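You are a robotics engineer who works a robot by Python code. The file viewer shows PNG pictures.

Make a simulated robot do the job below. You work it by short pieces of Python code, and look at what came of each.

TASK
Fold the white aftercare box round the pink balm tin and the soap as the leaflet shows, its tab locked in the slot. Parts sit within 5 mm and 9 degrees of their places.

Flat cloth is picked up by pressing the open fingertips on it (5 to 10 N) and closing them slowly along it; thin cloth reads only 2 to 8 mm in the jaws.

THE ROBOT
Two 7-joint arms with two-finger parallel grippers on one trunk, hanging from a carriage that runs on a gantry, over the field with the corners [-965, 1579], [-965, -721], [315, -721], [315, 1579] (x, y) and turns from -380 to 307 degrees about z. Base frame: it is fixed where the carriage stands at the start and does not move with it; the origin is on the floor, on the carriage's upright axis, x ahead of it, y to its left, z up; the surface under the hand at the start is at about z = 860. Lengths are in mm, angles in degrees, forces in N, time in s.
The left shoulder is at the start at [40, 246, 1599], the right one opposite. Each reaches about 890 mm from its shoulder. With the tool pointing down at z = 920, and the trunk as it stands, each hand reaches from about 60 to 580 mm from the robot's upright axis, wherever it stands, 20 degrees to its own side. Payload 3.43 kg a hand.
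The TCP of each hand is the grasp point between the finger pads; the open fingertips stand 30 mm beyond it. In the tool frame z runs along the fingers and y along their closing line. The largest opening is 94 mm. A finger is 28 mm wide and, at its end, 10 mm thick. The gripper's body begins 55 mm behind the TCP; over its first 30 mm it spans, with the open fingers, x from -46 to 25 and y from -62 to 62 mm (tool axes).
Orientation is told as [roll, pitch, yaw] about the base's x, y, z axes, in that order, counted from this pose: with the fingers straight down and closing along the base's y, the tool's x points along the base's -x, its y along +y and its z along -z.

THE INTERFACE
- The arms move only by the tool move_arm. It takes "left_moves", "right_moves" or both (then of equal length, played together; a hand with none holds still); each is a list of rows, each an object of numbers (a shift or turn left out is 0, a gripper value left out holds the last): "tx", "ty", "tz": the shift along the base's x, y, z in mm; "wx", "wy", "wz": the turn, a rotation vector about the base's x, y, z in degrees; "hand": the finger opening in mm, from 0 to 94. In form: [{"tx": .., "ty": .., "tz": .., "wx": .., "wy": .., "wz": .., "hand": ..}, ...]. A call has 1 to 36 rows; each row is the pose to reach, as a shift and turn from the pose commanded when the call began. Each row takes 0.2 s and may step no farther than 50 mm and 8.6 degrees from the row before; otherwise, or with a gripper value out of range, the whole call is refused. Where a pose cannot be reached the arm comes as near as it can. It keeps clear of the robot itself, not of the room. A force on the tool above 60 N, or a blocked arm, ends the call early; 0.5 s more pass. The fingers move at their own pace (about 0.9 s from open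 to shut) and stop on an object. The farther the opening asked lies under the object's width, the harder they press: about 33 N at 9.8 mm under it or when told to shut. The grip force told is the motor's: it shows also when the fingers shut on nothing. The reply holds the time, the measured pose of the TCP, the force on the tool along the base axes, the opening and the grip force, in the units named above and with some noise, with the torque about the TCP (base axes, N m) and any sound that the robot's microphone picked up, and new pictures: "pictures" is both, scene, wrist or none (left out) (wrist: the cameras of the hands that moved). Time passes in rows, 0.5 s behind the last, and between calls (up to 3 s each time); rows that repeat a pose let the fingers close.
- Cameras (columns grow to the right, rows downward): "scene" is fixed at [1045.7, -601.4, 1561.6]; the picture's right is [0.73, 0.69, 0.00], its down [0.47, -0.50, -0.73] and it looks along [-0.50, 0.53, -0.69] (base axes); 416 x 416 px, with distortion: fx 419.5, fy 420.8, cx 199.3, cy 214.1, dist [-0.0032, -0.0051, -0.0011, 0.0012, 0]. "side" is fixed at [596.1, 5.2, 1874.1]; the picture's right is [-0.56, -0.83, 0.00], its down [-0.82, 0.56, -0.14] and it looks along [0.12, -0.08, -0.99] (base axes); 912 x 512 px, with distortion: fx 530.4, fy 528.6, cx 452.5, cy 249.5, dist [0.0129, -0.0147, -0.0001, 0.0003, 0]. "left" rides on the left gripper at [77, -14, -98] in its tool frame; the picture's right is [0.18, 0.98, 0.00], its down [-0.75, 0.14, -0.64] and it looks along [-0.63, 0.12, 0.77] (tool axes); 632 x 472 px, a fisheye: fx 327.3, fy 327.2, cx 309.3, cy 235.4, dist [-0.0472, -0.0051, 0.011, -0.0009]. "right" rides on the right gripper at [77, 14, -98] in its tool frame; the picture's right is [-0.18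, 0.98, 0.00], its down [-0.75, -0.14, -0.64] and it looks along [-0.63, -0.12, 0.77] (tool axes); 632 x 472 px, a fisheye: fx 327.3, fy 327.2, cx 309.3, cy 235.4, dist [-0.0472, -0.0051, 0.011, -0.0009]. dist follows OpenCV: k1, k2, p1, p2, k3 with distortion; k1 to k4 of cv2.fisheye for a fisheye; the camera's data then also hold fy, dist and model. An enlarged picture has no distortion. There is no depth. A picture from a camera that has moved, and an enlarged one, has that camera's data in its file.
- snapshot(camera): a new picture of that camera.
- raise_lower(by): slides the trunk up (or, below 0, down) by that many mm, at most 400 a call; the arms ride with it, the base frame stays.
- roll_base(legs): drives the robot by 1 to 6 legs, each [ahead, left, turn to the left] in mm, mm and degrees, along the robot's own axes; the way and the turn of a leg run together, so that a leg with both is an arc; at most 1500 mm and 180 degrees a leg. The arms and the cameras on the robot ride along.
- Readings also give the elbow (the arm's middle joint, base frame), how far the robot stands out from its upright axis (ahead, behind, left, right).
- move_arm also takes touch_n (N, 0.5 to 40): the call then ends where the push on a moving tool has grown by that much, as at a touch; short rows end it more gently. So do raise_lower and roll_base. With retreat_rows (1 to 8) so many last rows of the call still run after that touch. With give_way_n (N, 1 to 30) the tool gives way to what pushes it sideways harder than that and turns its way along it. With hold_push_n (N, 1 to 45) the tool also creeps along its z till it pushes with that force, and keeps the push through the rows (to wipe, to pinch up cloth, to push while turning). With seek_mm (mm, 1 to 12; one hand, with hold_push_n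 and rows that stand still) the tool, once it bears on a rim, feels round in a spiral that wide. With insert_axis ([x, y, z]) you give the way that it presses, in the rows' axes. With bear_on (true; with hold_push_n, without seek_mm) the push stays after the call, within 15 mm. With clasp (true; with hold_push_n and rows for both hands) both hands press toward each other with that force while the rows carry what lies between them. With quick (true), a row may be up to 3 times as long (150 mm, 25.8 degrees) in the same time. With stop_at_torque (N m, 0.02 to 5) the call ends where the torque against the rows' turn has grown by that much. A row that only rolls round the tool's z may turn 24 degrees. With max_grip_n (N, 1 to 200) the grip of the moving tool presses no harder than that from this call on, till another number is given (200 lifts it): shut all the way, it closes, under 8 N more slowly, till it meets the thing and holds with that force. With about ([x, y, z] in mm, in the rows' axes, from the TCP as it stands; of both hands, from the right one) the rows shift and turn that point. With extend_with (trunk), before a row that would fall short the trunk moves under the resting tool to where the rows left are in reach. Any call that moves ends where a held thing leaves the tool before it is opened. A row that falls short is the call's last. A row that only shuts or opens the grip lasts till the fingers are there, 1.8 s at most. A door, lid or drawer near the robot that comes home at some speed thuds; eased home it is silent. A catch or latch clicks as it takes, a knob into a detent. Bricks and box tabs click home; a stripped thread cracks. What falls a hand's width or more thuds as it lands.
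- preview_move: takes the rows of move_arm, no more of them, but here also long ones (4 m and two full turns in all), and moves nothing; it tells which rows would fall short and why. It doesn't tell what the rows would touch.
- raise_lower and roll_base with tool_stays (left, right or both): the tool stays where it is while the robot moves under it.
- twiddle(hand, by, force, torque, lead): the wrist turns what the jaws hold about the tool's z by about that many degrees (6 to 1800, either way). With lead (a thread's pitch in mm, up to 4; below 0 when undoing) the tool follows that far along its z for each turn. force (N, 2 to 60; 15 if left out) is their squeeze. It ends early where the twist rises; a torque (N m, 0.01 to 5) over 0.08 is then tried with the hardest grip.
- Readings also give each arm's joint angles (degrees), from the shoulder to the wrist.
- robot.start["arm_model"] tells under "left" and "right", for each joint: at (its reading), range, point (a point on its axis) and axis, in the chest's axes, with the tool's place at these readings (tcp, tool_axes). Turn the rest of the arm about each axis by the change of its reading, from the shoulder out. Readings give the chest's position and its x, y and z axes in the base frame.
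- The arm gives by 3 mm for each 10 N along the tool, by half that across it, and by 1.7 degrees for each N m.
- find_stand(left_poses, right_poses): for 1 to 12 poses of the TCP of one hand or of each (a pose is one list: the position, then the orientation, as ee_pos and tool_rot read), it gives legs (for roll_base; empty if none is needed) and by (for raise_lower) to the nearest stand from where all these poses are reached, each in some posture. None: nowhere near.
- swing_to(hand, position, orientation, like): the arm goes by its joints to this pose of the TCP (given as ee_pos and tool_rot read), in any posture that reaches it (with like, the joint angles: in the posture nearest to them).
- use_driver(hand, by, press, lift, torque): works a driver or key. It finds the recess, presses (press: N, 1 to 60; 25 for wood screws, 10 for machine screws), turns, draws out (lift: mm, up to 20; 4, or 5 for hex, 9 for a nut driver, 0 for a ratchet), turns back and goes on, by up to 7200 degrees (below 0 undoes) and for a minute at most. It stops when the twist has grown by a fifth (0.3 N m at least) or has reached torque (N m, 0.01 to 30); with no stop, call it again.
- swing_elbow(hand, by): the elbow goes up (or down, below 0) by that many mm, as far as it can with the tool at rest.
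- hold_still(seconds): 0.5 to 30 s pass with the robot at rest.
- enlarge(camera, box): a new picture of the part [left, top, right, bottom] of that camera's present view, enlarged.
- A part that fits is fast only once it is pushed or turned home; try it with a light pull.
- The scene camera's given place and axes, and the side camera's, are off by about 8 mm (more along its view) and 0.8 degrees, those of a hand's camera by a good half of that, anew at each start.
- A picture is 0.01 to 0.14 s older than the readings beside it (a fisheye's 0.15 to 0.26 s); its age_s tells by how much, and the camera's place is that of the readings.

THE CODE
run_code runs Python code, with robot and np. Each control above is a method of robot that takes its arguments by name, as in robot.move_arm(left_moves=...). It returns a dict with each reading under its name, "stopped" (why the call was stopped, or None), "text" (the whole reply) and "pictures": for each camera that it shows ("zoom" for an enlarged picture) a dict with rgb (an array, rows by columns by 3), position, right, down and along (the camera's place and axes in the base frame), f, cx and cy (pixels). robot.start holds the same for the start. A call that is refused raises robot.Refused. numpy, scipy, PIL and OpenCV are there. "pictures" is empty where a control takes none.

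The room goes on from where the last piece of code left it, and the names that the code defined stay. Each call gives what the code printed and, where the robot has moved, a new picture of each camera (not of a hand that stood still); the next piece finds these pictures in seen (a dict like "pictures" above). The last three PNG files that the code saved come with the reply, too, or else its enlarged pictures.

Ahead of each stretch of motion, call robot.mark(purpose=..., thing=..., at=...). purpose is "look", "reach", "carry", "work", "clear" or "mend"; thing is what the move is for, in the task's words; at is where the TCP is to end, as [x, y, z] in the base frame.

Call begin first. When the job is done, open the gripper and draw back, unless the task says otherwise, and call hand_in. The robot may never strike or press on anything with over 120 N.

Request:
begin()

```text
The code runs in /workdir/runs/start0.
clock: 0.0
left_ee_pos: [526.2, 20.5, 1155.0]
left_tool_rot: [0.0, 0.1, -0.1]
left_ft_force: [-0.7, -0.1, -0.7]
left_ft_torque: [0.0, 0.0, -0.01]
left_opening: 94.0
left_finger_force: 0.1
left_joint angles: [23.8, -10.5, -23.3, 74.9, 2.1, -100.8, 23.3]
left_elbow: [200.6, 171.9, 1307.1]
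right_ee_pos: [269.4, -284.9, 1121.7]
right_tool_rot: [0.1, 0.0, 0.1]
right_ft_force: [0.7, 0.1, 0.4]
right_ft_torque: [0.03, 0.01, 0.02]
right_opening: 94.1
right_finger_force: 0.1
right_joint angles: [-27.6, 1.2, 2.8, 126.8, 14.3, -99.5, -16.1]
right_elbow: [-87.8, -252.6, 1283.2]
trunk travel left (down, up): [-752.0, 29.0]
robot x, y, heading: [0.2, -2.3, 0.3]
stands out: [577.0, 151.0, 313.0, 347.0]
chest position: [0.4, -0.4, 1597.9]
chest axes: [[1.0, 0.0, 0.0], [0.0, 1.0, 0.0], [0.0, 0.0, 1.0]]
at 0 s; pictures: scene, right, left, side
```

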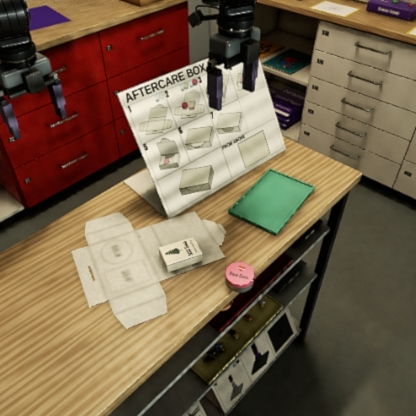

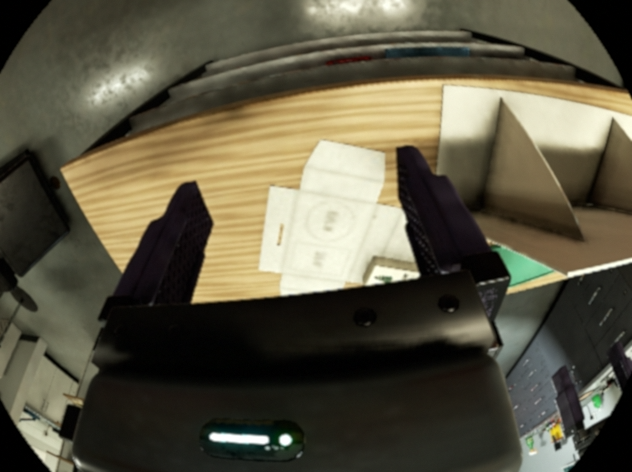

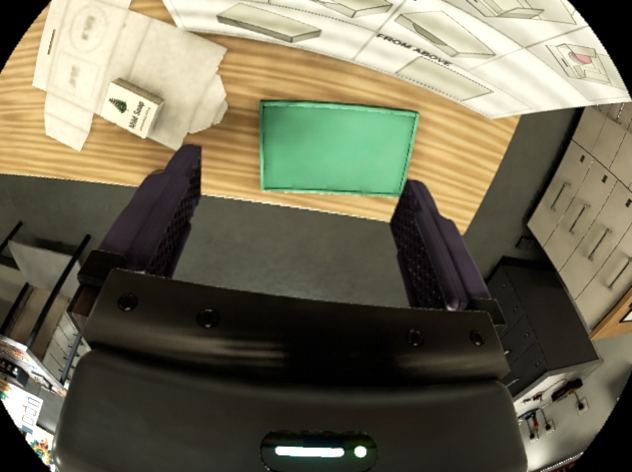

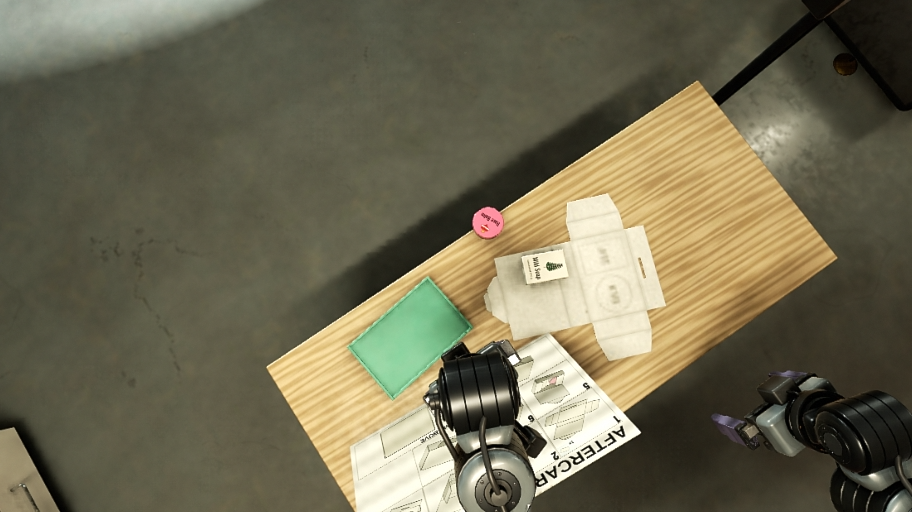

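```python
import cv2
from PIL import Image
print(robot.start.keys())
for k,v in robot.start['pictures'].items():
    print(k,{a:(b if a!='rgb' else b.shape) for a,b in v.items()})
print(robot.start['arm_model'])
z=robot.enlarge(camera='scene',box=[110,50,290,230])
z=robot.enlarge(camera='scene',box=[65,195,265,335])
z=robot.enlarge(camera='side',box=[460,180,680,370])
print({a:(b if a!='rgb' else b.shape) for a,b in z['pictures']['zoom'].items()})
```

```text
dict_keys(['stopped', 'text', 'clock', 'left_ee_pos', 'left_tool_rot', 'left_ft_force', 'left_ft_torque', 'left_opening', 'left_finger_force', 'left_joint angles', 'left_elbow', 'right_ee_pos', 'right_tool_rot', 'right_ft_force', 'right_ft_torque', 'right_opening', 'right_finger_force', 'right_joint angles', 'right_elbow', 'trunk travel left (down, up)', 'robot x, y, heading', 'stands out', 'chest position', 'chest axes', 'pictures', 'arm_model'])
scene {'position': array([1045.7, -601.4, 1561.6]), 'right': array([0.7251, 0.6886, 0.    ]), 'down': array([ 0.472 , -0.4969, -0.7282]), 'along': array([-0.5015,  0.528 , -0.6853]), 'f': 419.5, 'cx': 199.3, 'cy': 214.1, 'fy': 420.8, 'dist': array([-0.0032, -0.0051, -0.0011,  0.0012,  0.    ]), 'model': 'radial', 'age_s': 0.089, 'rgb': (416, 416, 3)}
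right {'position': array([ 192. , -270.4, 1219.6]), 'right': array([0.1849, 0.9827, 0.0015]), 'down': array([ 0.7539, -0.1428,  0.6413]), 'along': array([ 0.6304, -0.1174, -0.7673]), 'f': 327.3, 'cx': 309.3, 'cy': 235.4, 'fy': 327.2, 'dist': array([-0.0472, -0.0051,  0.011 , -0.0009]), 'model': 'fisheye', 'age_s': 0.174, 'rgb': (472, 632, 3)}
left {'position': array([ 450.1,    5. , 1252.5]), 'right': array([-1.852e-01,  9.827e-01,  8.000e-04]), 'down': array([0.7533, 0.1414, 0.6423]), 'along': array([ 0.6312,  0.1196, -0.7664]), 'f': 327.3, 'cx': 309.3, 'cy': 235.4, 'fy': 327.2, 'dist': array([-0.0472, -0.0051,  0.011 , -0.0009]), 'model': 'fisheye', 'age_s': 0.214, 'rgb': (472, 632, 3)}
side {'position': array([ 596.1,    5.2, 1874.1]), 'right': array([-0.565 , -0.8251,  0.    ]), 'down': array([-0.8169,  0.5594, -0.1409]), 'along': array([ 0.1162, -0.0796, -0.99  ]), 'f': 530.4, 'cx': 452.5, 'cy': 249.5, 'fy': 528.6, 'dist': array([ 0.0129, -0.0147, -0.0001,  0.0003,  0.    ]), 'model': 'radial', 'age_s': 0.083, 'rgb': (512, 912, 3)}
{'left': {'at': [23.8, -10.47, -23.3, 74.88, 2.13, -100.76, 23.33], 'range': [[-66.0, 170.0], [-23.0, 147.0], [-147.0, 147.0], [2.0, 144.0], [-84.0, 84.0], [-115.0, 115.0], [-172.0, 172.0]], 'point': [[40.0, 173.2, 0.0], [40.0, 246.2, 0.0], [80.3, 227.7, -91.4], [199.8, 172.5, -291.2], [456.2, 50.5, -269.1], [526.7, 20.1, -254.5], [526.7, 20.1, -309.5]], 'axis': [[0.0, -1.0, 0.0], [0.915, 0.0, 0.4035], [-0.3968, 0.1817, 0.8997], [-0.4292, -0.9032, -0.0069], [-0.1715, 0.0739, 0.9824], [-0.396, -0.9183, 0.0], [0.0, 0.0, 1.0]], 'slides': [False, False, False, False, False, False, False], 'tcp': [526.7, 20.1, -444.5], 'tool_axes': [[-1.0, 0.0, 0.0], [0.0, 1.0, 0.0], [0.0, 0.0, -1.0]]}, 'right': {'at': [-27.62, 1.19, 2.8, 126.78, 14.34, -99.52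, -16.09], 'range': [[-66.0, 170.0], [-23.0, 147.0], [-147.0, 147.0], [2.0, 144.0], [-84.0, 84.0], [-115.0, 115.0], [-172.0, 172.0]], 'point': [[40.0, -173.2, 0.0], [40.0, -246.2, 0.0], [-7.1, -248.3, -90.0], [-89.4, -254.7, -314.5], [194.9, -263.7, -300.1], [268.9, -285.1, -287.1], [268.9, -285.1, -342.1]], 'axis': [[0.0, -1.0, 0.0], [-0.886, 0.0, 0.4637], [-0.4636, -0.0207, -0.8858], [-0.0338, -0.9986, 0.041], [0.1588, -0.0459, -0.9862], [-0.2771, -0.9608, 0.0001], [-0.0001, 0.0, -1.0]], 'slides': [False, False, False, False, False, False, False], 'tcp': [268.9, -285.1, -477.1], 'tool_axes': [[-1.0, 0.0, 0.0001], [0.0, 1.0, 0.0], [-0.0001, 0.0, -1.0]]}}
{'position': array([ 596.1,    5.2, 1874.1]), 'right': array([-0.565 , -0.8251,  0.    ]), 'down': array([-0.8169,  0.5594, -0.1409]), 'along': array([ 0.1162, -0.0796, -0.99  ]), 'f': 1429.8, 'cx': 139.9, 'cy': 187.9, 'age_s': 0.083, 'rgb': (514, 912, 3)}
at 0 s; pictures: 002_zoom.png, 003_zoom.png, 004_zoom.png
```

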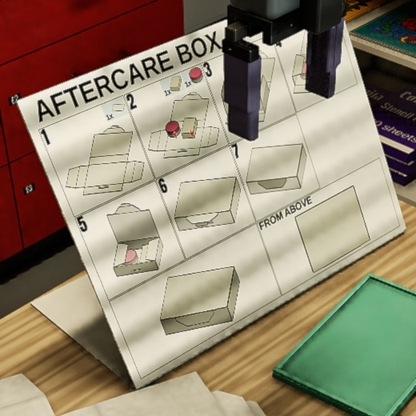

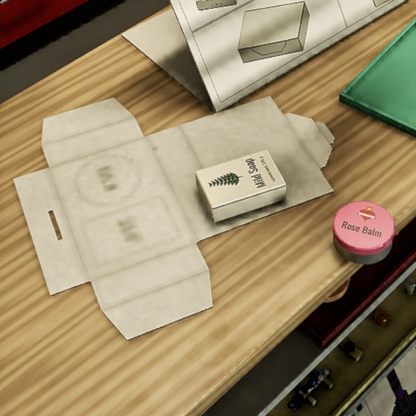

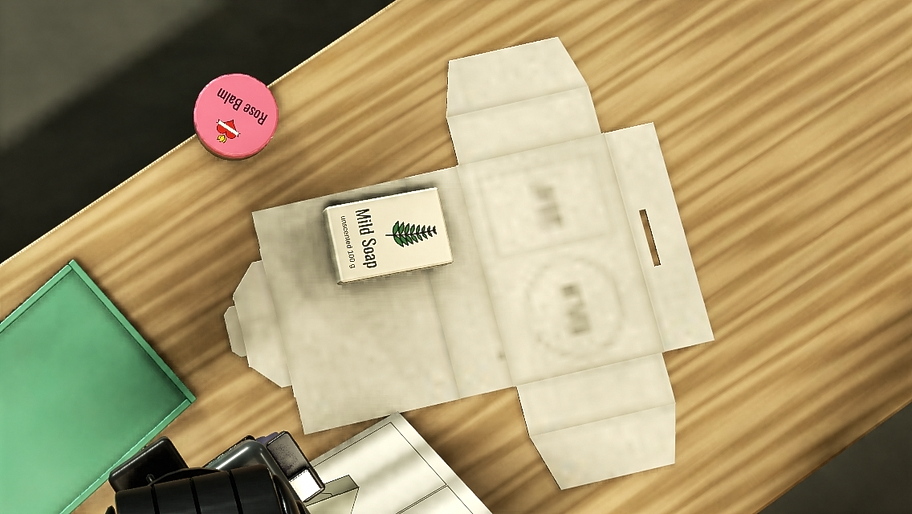

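```python
def big(cam,box,name,s=2):
    z=robot.enlarge(camera=cam,box=box)['pictures']['zoom']
    im=Image.fromarray(z['rgb']); im=im.resize((int(im.width*s),int(im.height*s)),Image.LANCZOS); im.save(name); return z
z=big('scene',[120,80,210,170],'a.png')
z=big('scene',[140,110,250,220],'b.png')
z=big('scene',[190,55,275,140],'c.png')
```

```text
at 0 s; pictures: a.png, b.png, c.png
```

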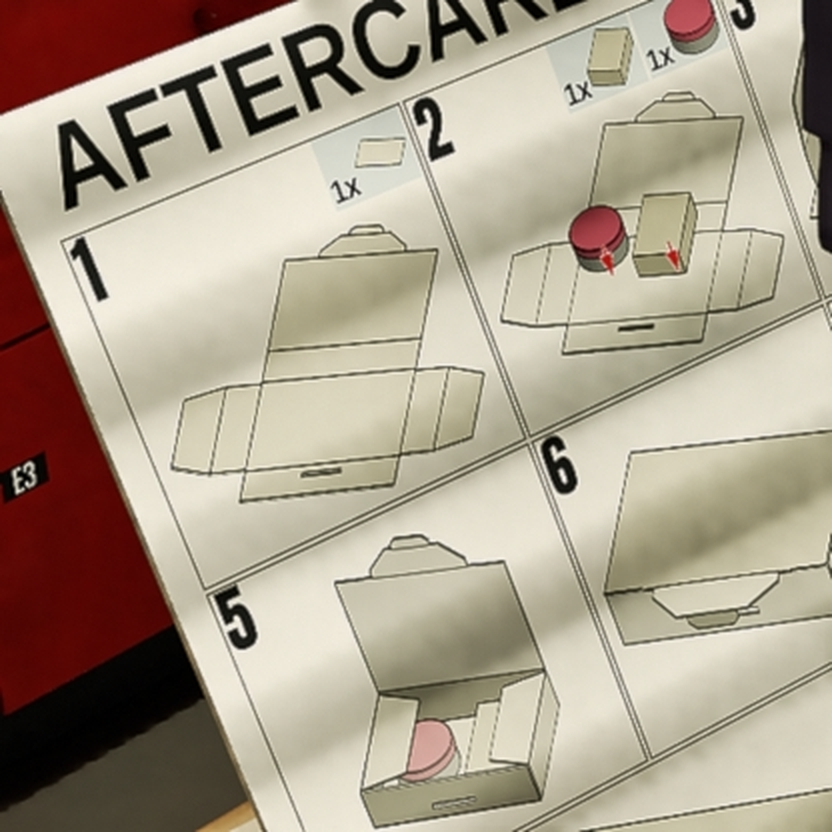

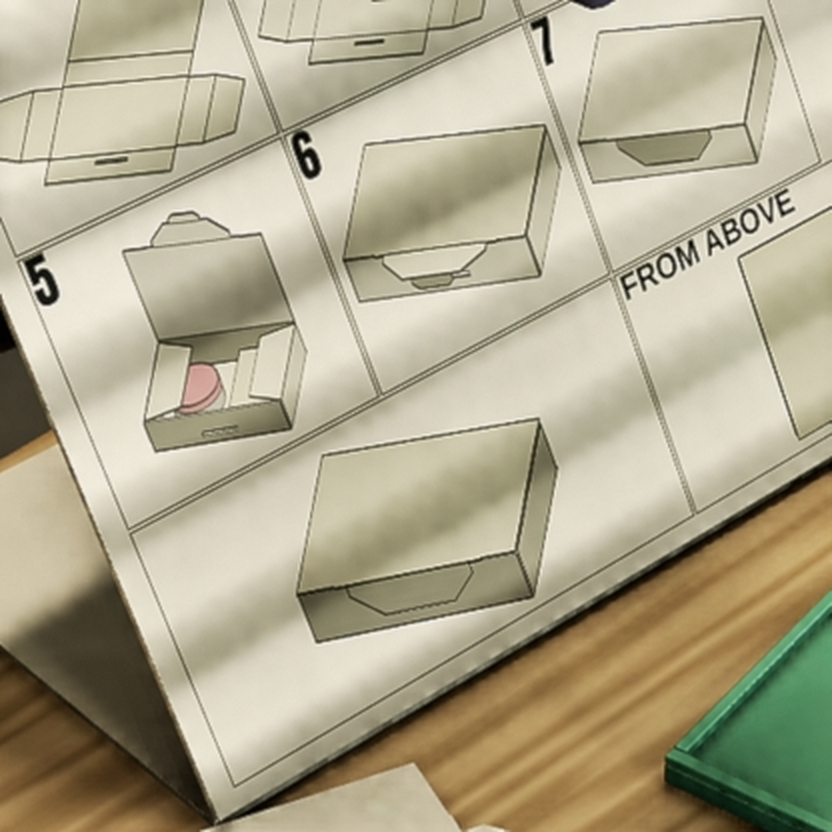

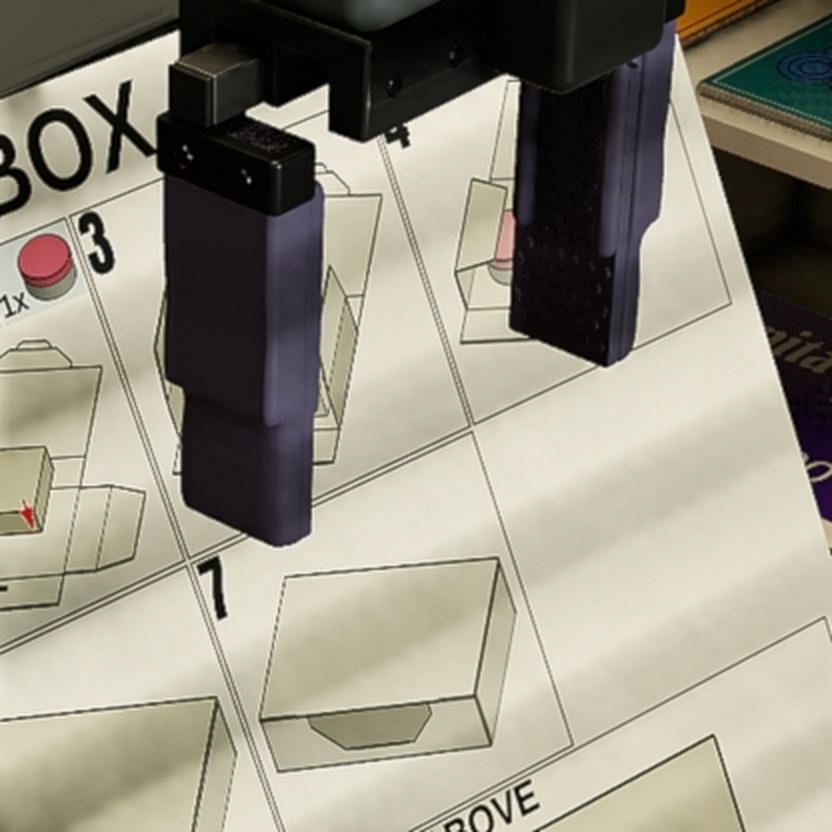

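```python
z=big('side',[480,340,660,490],'a.png',1.3)
z=big('side',[340,400,500,512],'b.png',1.3)
z=big('left',[330,0,632,130],'c.png',1.6)
```

```text
at 0 s; pictures: a.png, b.png, c.png
```

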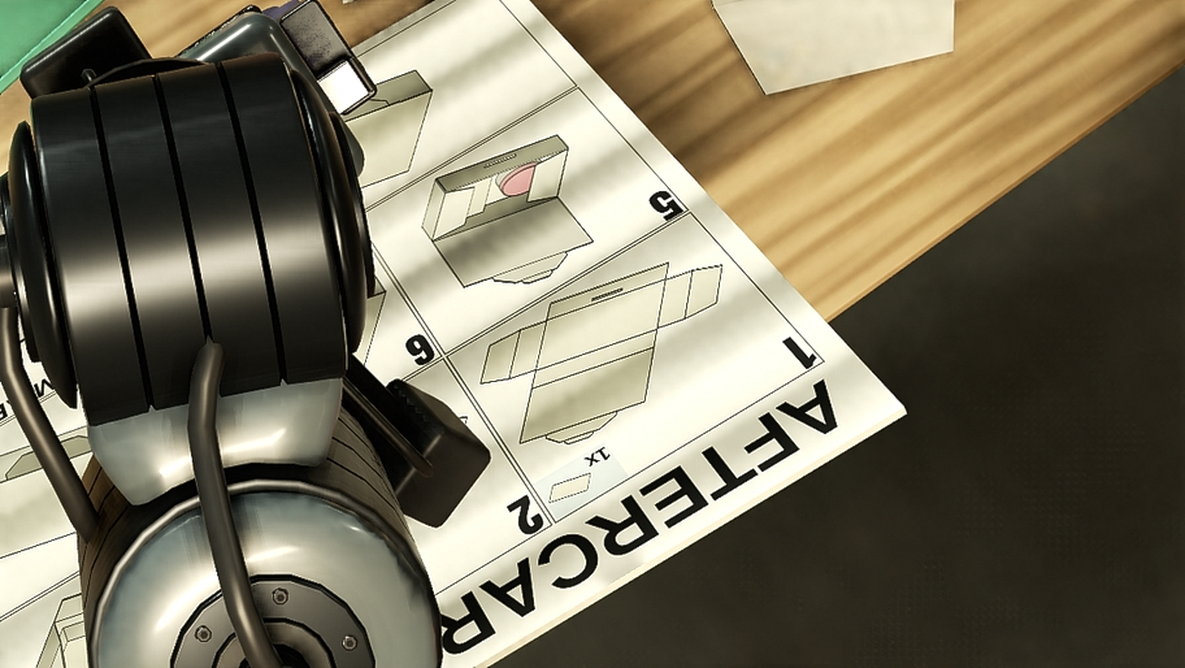

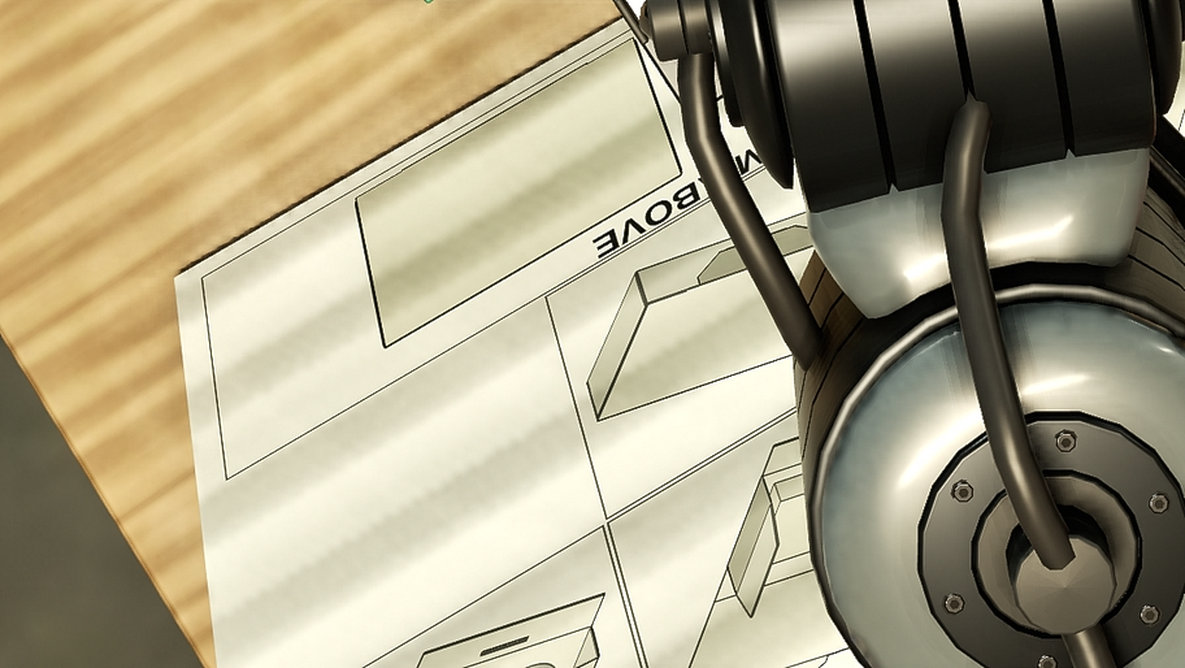

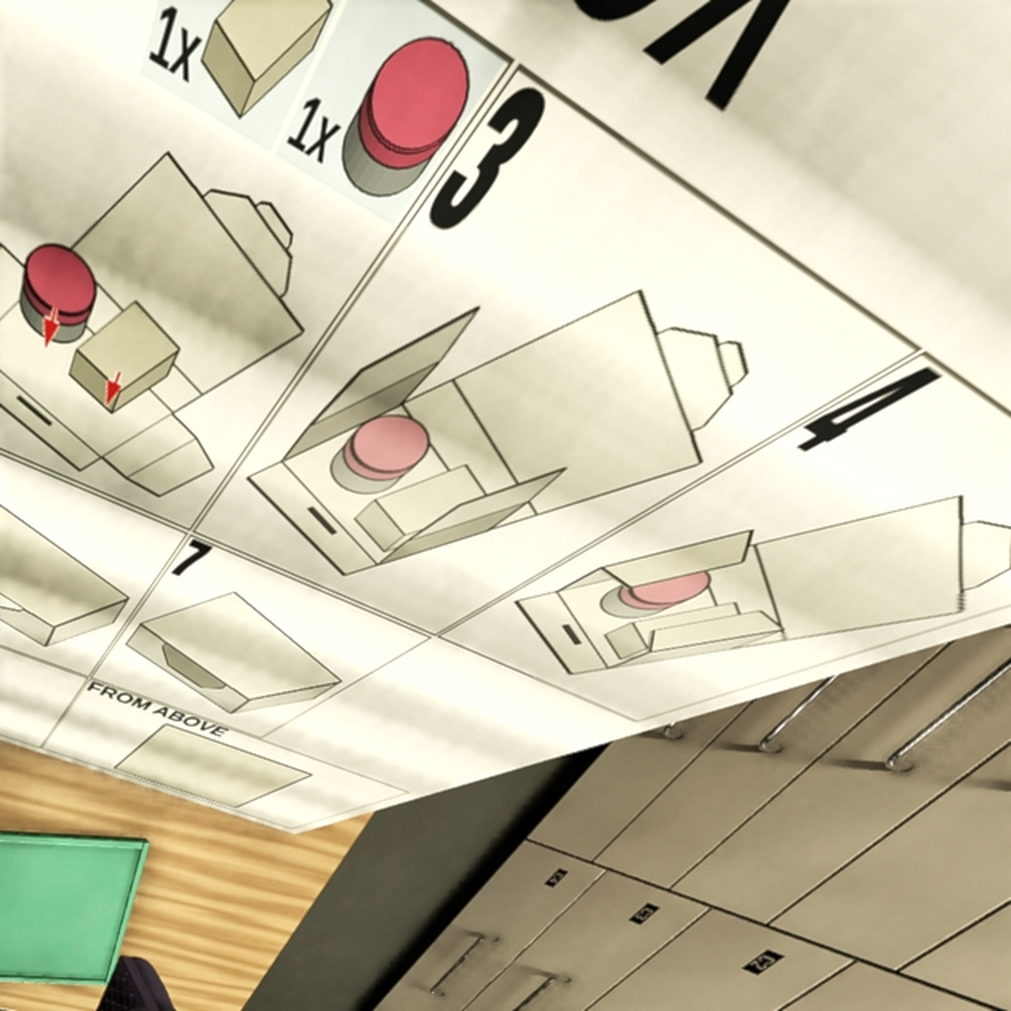

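```python
z=big('scene',[175,115,225,165],'a.png',2.2)
z=big('scene',[208,100,253,145],'b.png',2.2)
z=big('scene',[150,130,195,175],'c.png',2.2)
```

```text
at 0 s; pictures: a.png, b.png, c.png
```

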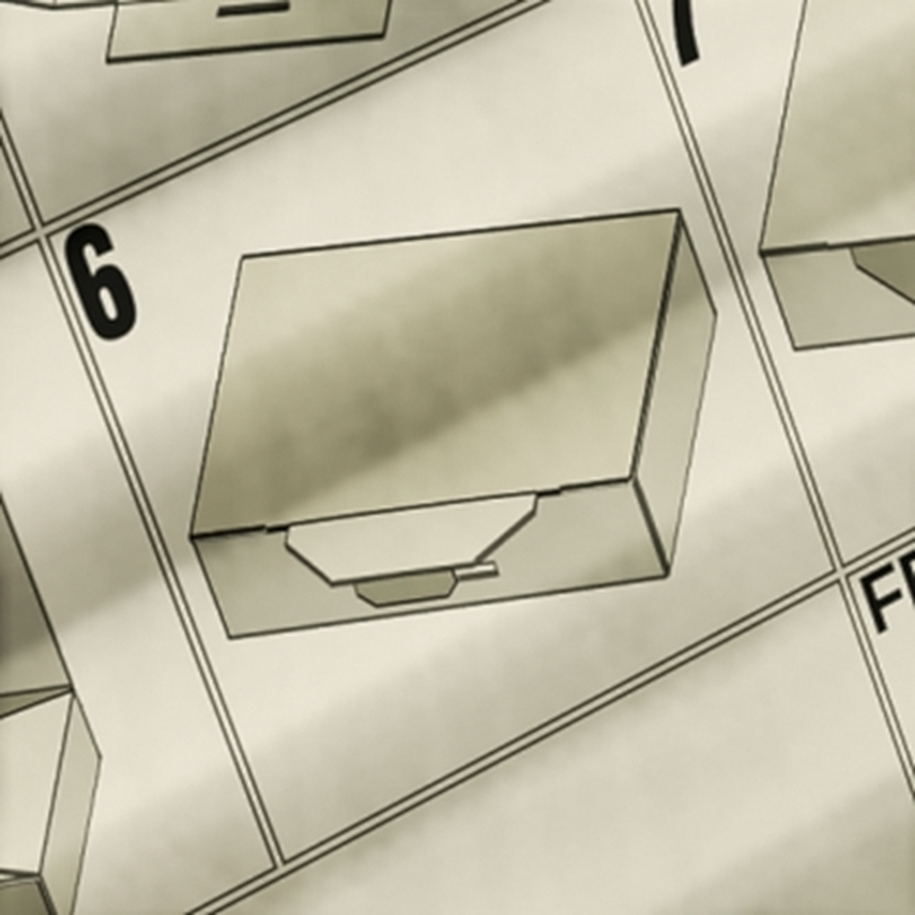

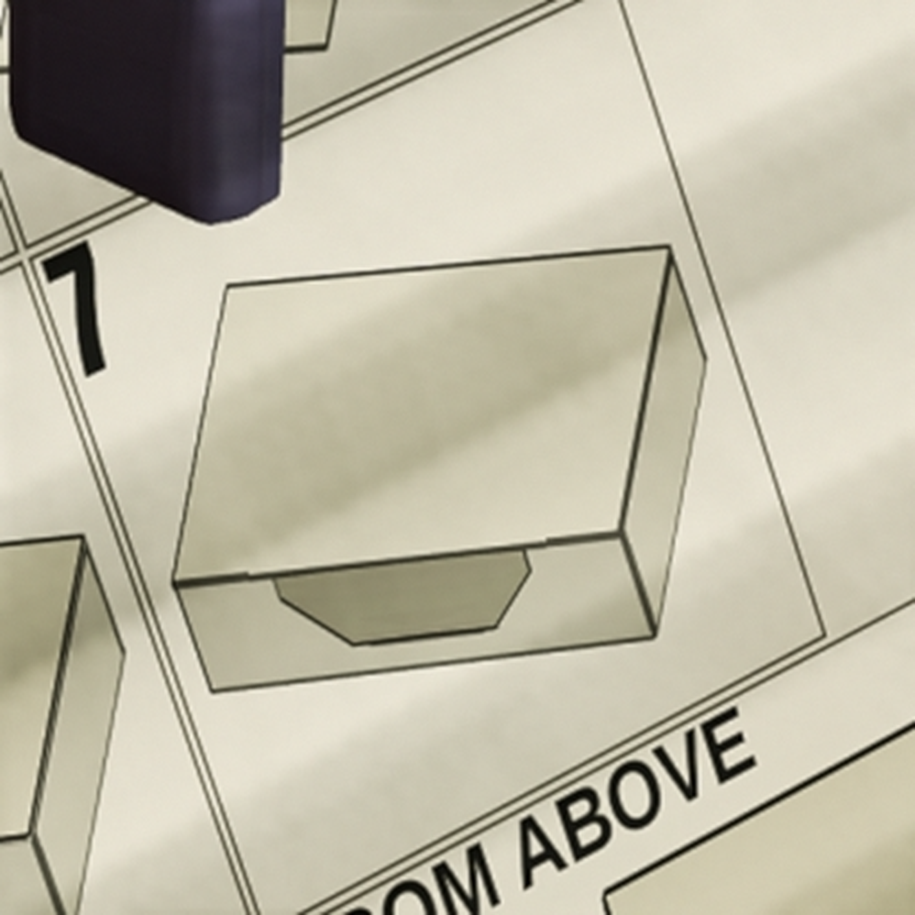

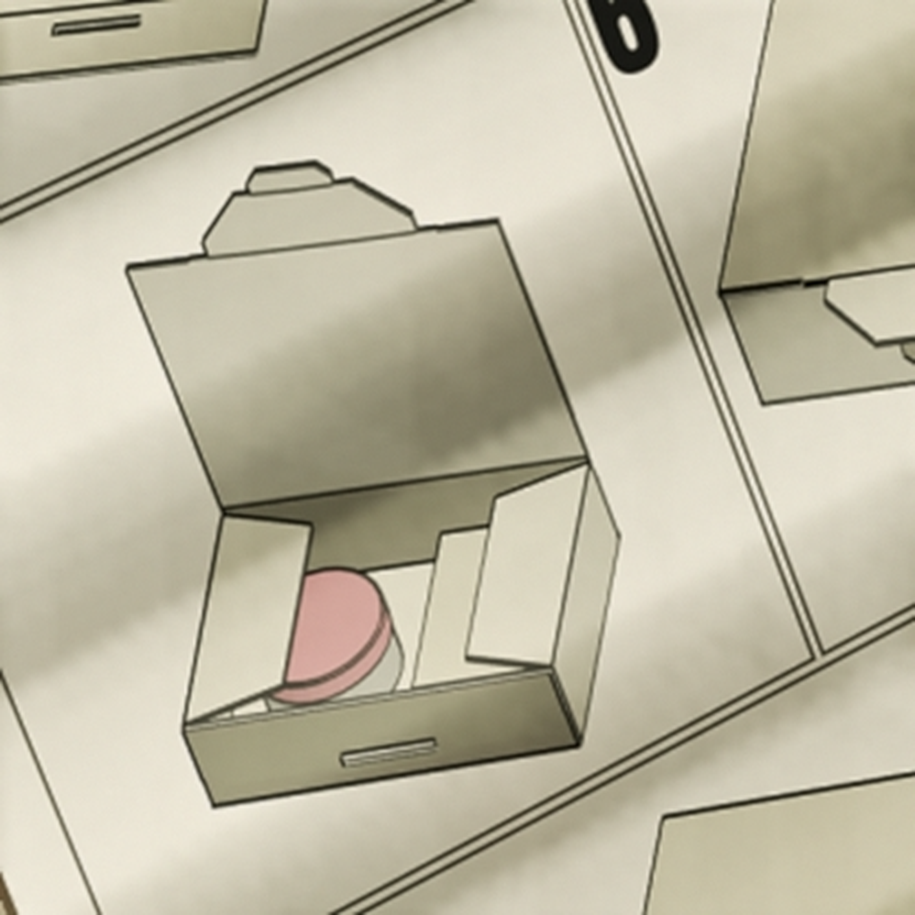

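```python
zs1=big('side',[545,185,685,285],'a.png',1.5)
zs2=big('side',[560,265,680,365],'b.png',1.5)
zs3=big('side',[470,245,590,345],'c.png',1.5)
for z in (zs1,zs2,zs3): print({a:(b if a!='rgb' else b.shape) for a,b in z.items()})
```

```text
{'position': array([ 596.1,    5.2, 1874.1]), 'right': array([-0.565 , -0.8251,  0.    ]), 'down': array([-0.8169,  0.5594, -0.1409]), 'along': array([ 0.1162, -0.0796, -0.99  ]), 'f': 2716.7, 'cx': -374.9, 'cy': 331.2, 'age_s': 0.083, 'rgb': (514, 912, 3)}
{'position': array([ 596.1,    5.2, 1874.1]), 'right': array([-0.565 , -0.8251,  0.    ]), 'down': array([-0.8169,  0.5594, -0.1409]), 'along': array([ 0.1162, -0.0796, -0.99  ]), 'f': 2716.7, 'cx': -400.3, 'cy': -79.4, 'age_s': 0.083, 'rgb': (514, 912, 3)}
{'position': array([ 596.1,    5.2, 1874.1]), 'right': array([-0.565 , -0.8251,  0.    ]), 'down': array([-0.8169,  0.5594, -0.1409]), 'along': array([ 0.1162, -0.0796, -0.99  ]), 'f': 2716.7, 'cx': 59.4, 'cy': 23.3, 'age_s': 0.083, 'rgb': (514, 912, 3)}
at 0 s; pictures: a.png, b.png, c.png
```

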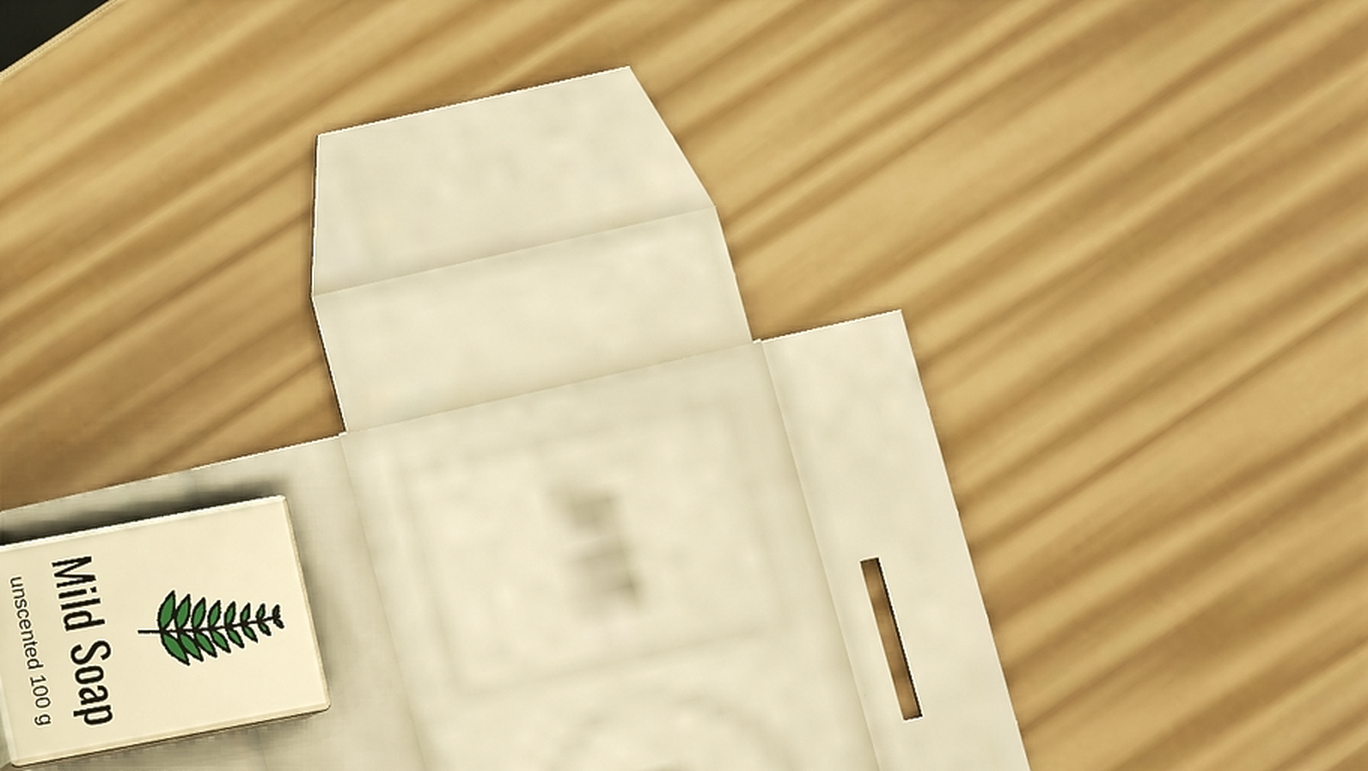

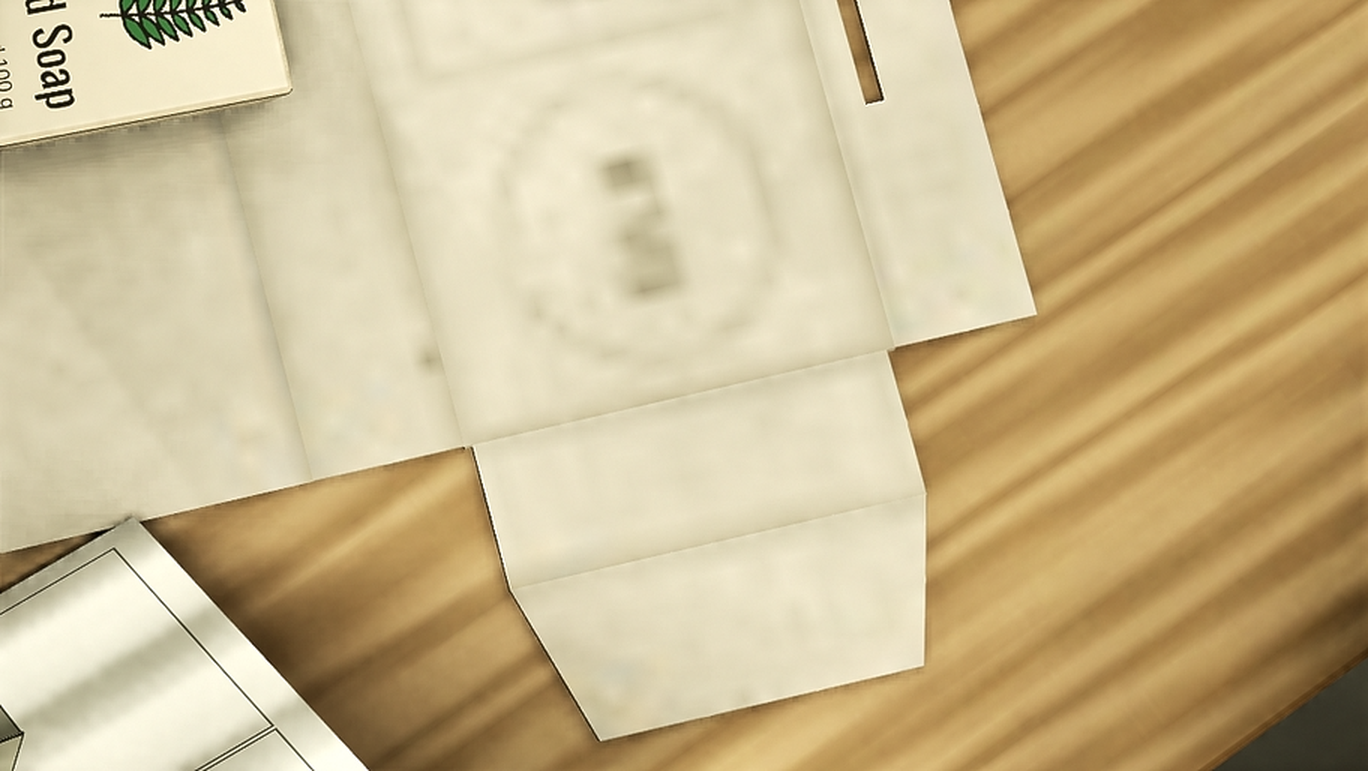

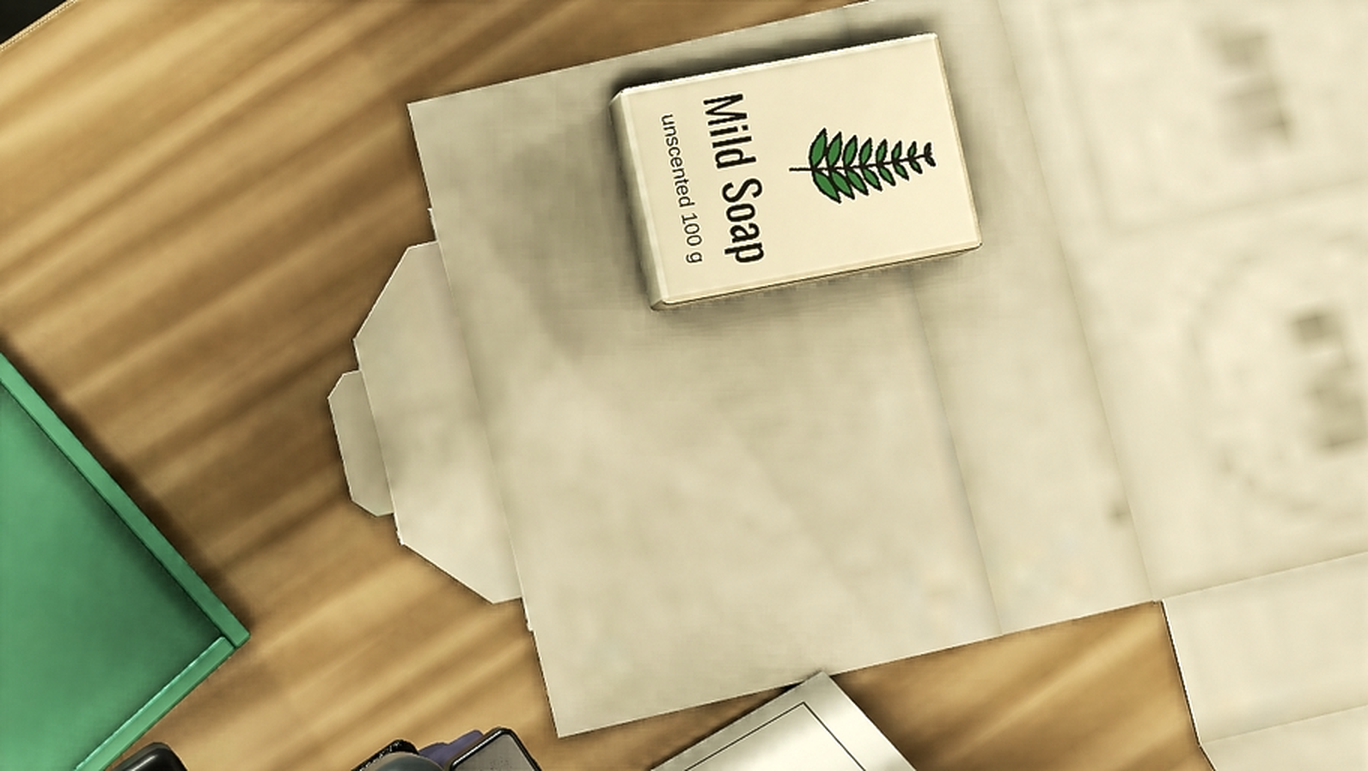

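```python
zc1=big('scene',[65,205,145,285],'a.png',2.4)
zc2=big('scene',[85,255,175,335],'b.png',2.4)
zc3=big('scene',[155,200,235,280],'c.png',2.4)
for z in (zc1,zc2,zc3): print({a:(b if a!='rgb' else b.shape) for a,b in z.items()})
```

```text
{'position': array([1045.7, -601.4, 1561.6]), 'right': array([0.7251, 0.6886, 0.    ]), 'down': array([ 0.472 , -0.4969, -0.7282]), 'along': array([-0.5015,  0.528 , -0.6853]), 'f': 2174.8, 'cx': 697.4, 'cy': 47.7, 'age_s': 0.089, 'rgb': (416, 416, 3)}
{'position': array([1045.7, -601.4, 1561.6]), 'right': array([0.7251, 0.6886, 0.    ]), 'down': array([ 0.472 , -0.4969, -0.7282]), 'along': array([-0.5015,  0.528 , -0.6853]), 'f': 1933.4, 'cx': 528.1, 'cy': -164.4, 'age_s': 0.089, 'rgb': (416, 416, 3)}
{'position': array([1045.7, -601.4, 1561.6]), 'right': array([0.7251, 0.6886, 0.    ]), 'down': array([ 0.472 , -0.4969, -0.7282]), 'along': array([-0.5015,  0.528 , -0.6853]), 'f': 2179.4, 'cx': 230.5, 'cy': 73.6, 'age_s': 0.089, 'rgb': (416, 416, 3)}
at 0 s; pictures: a.png, b.png, c.png
```

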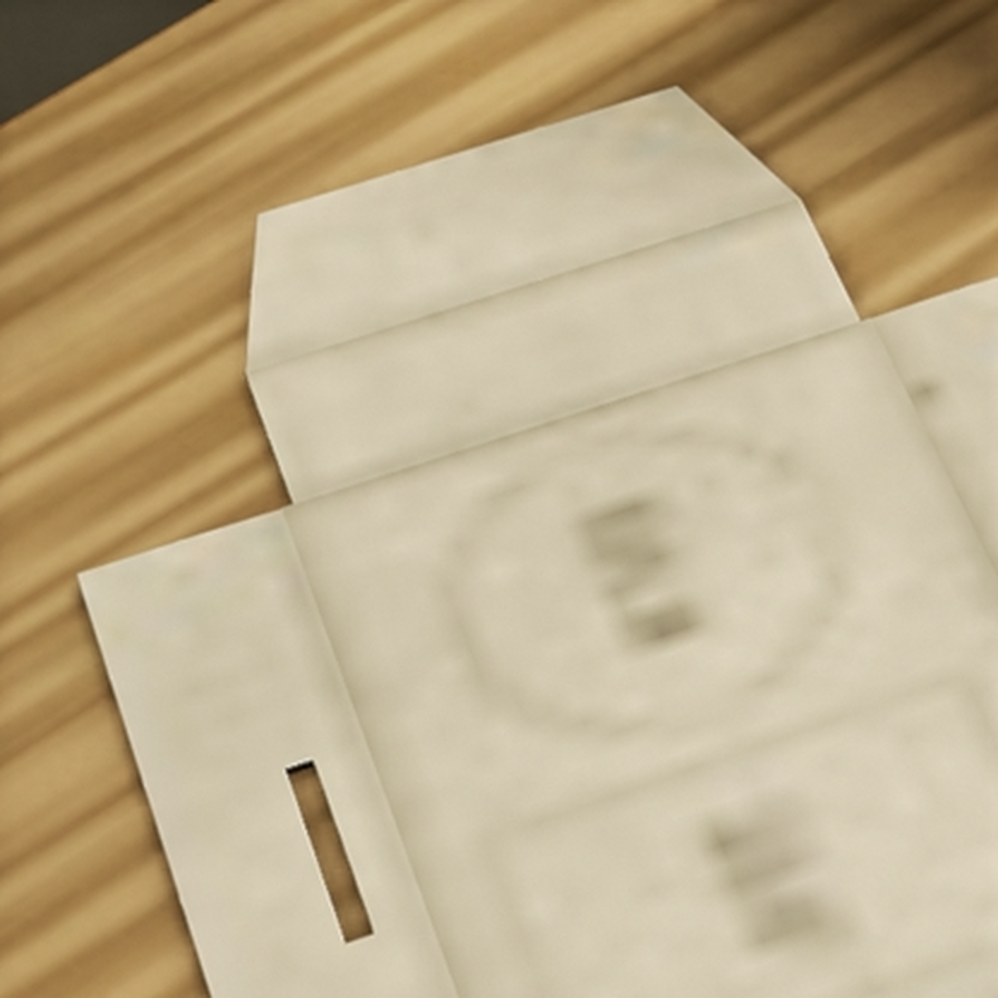

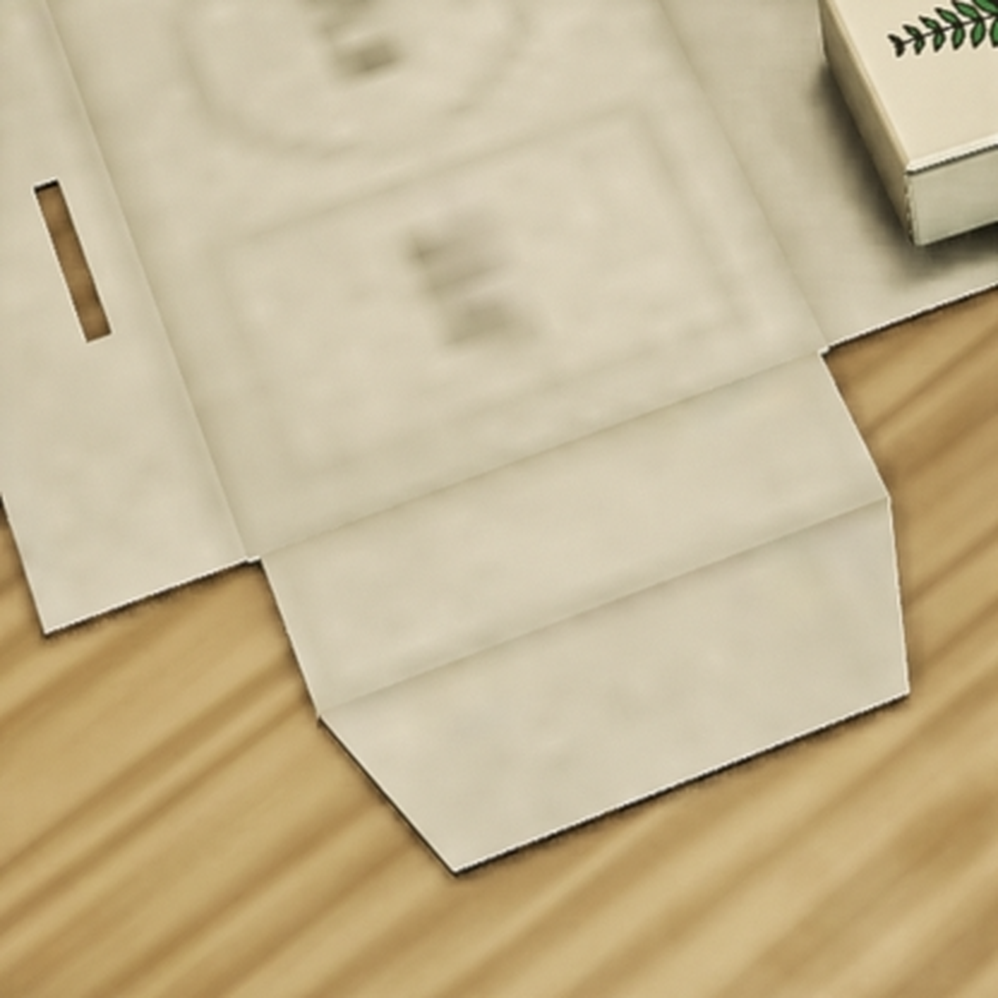

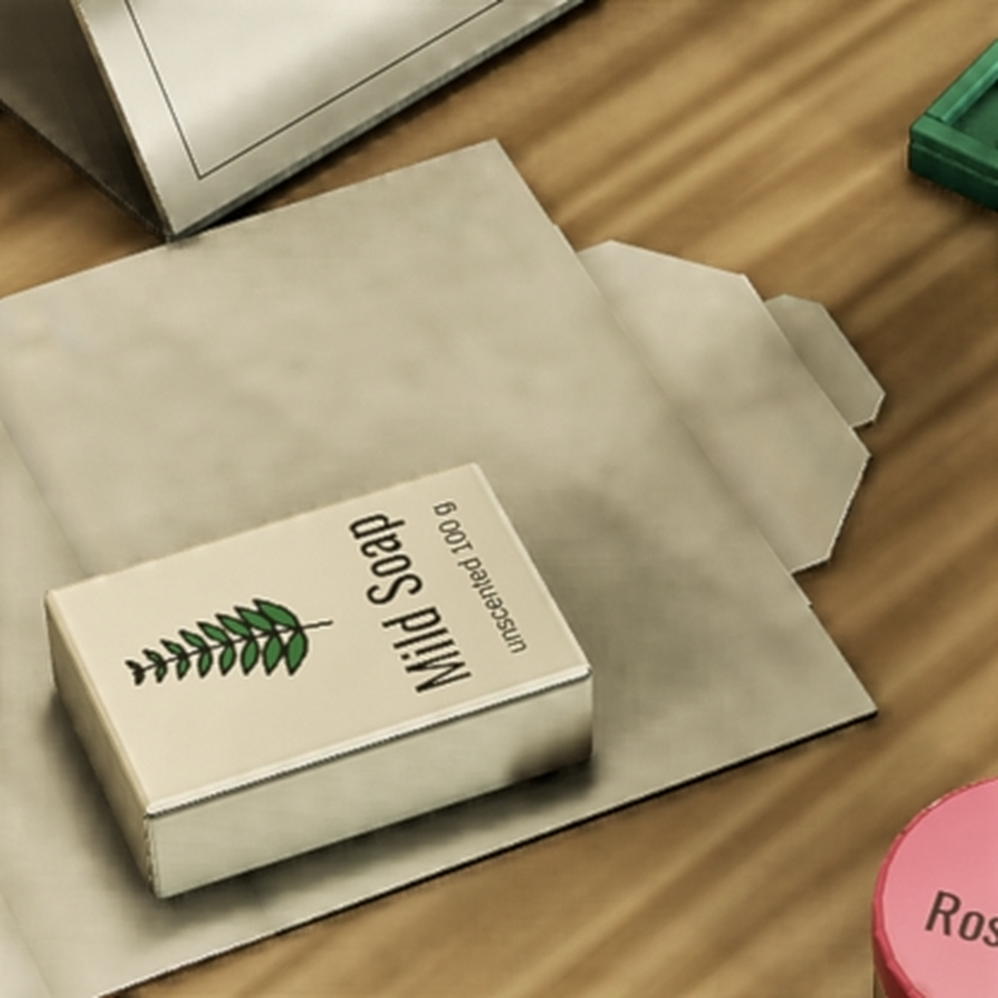

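```python
zr1=big('right',[245,130,425,300],'a.png',2)
zl1=big('left',[20,0,240,165],'b.png',2)
zc4=big('scene',[210,245,270,305],'c.png',2)
for z in (zr1,zl1,zc4): print({a:(b if a!='rgb' else b.shape) for a,b in z.items()})
```

```text
{'position': array([ 192. , -270.4, 1219.6]), 'right': array([0.1849, 0.9827, 0.0015]), 'down': array([ 0.7539, -0.1428,  0.6413]), 'along': array([ 0.6304, -0.1174, -0.7673]), 'f': 1060.4, 'cx': 220.1, 'cy': 391.6, 'age_s': 0.174, 'rgb': (632, 632, 3)}
{'position': array([ 450.1,    5. , 1252.5]), 'right': array([-1.852e-01,  9.827e-01,  8.000e-04]), 'down': array([0.7533, 0.1414, 0.6423]), 'along': array([ 0.6312,  0.1196, -0.7664]), 'f': 328.3, 'cx': 703.9, 'cy': 703.9, 'age_s': 0.214, 'rgb': (632, 632, 3)}
{'position': array([1045.7, -601.4, 1561.6]), 'right': array([0.7251, 0.6886, 0.    ]), 'down': array([ 0.472 , -0.4969, -0.7282]), 'along': array([-0.5015,  0.528 , -0.6853]), 'f': 2910.9, 'cx': -74.3, 'cy': -213.6, 'age_s': 0.089, 'rgb': (416, 416, 3)}
at 0 s; pictures: a.png, b.png, c.png
```

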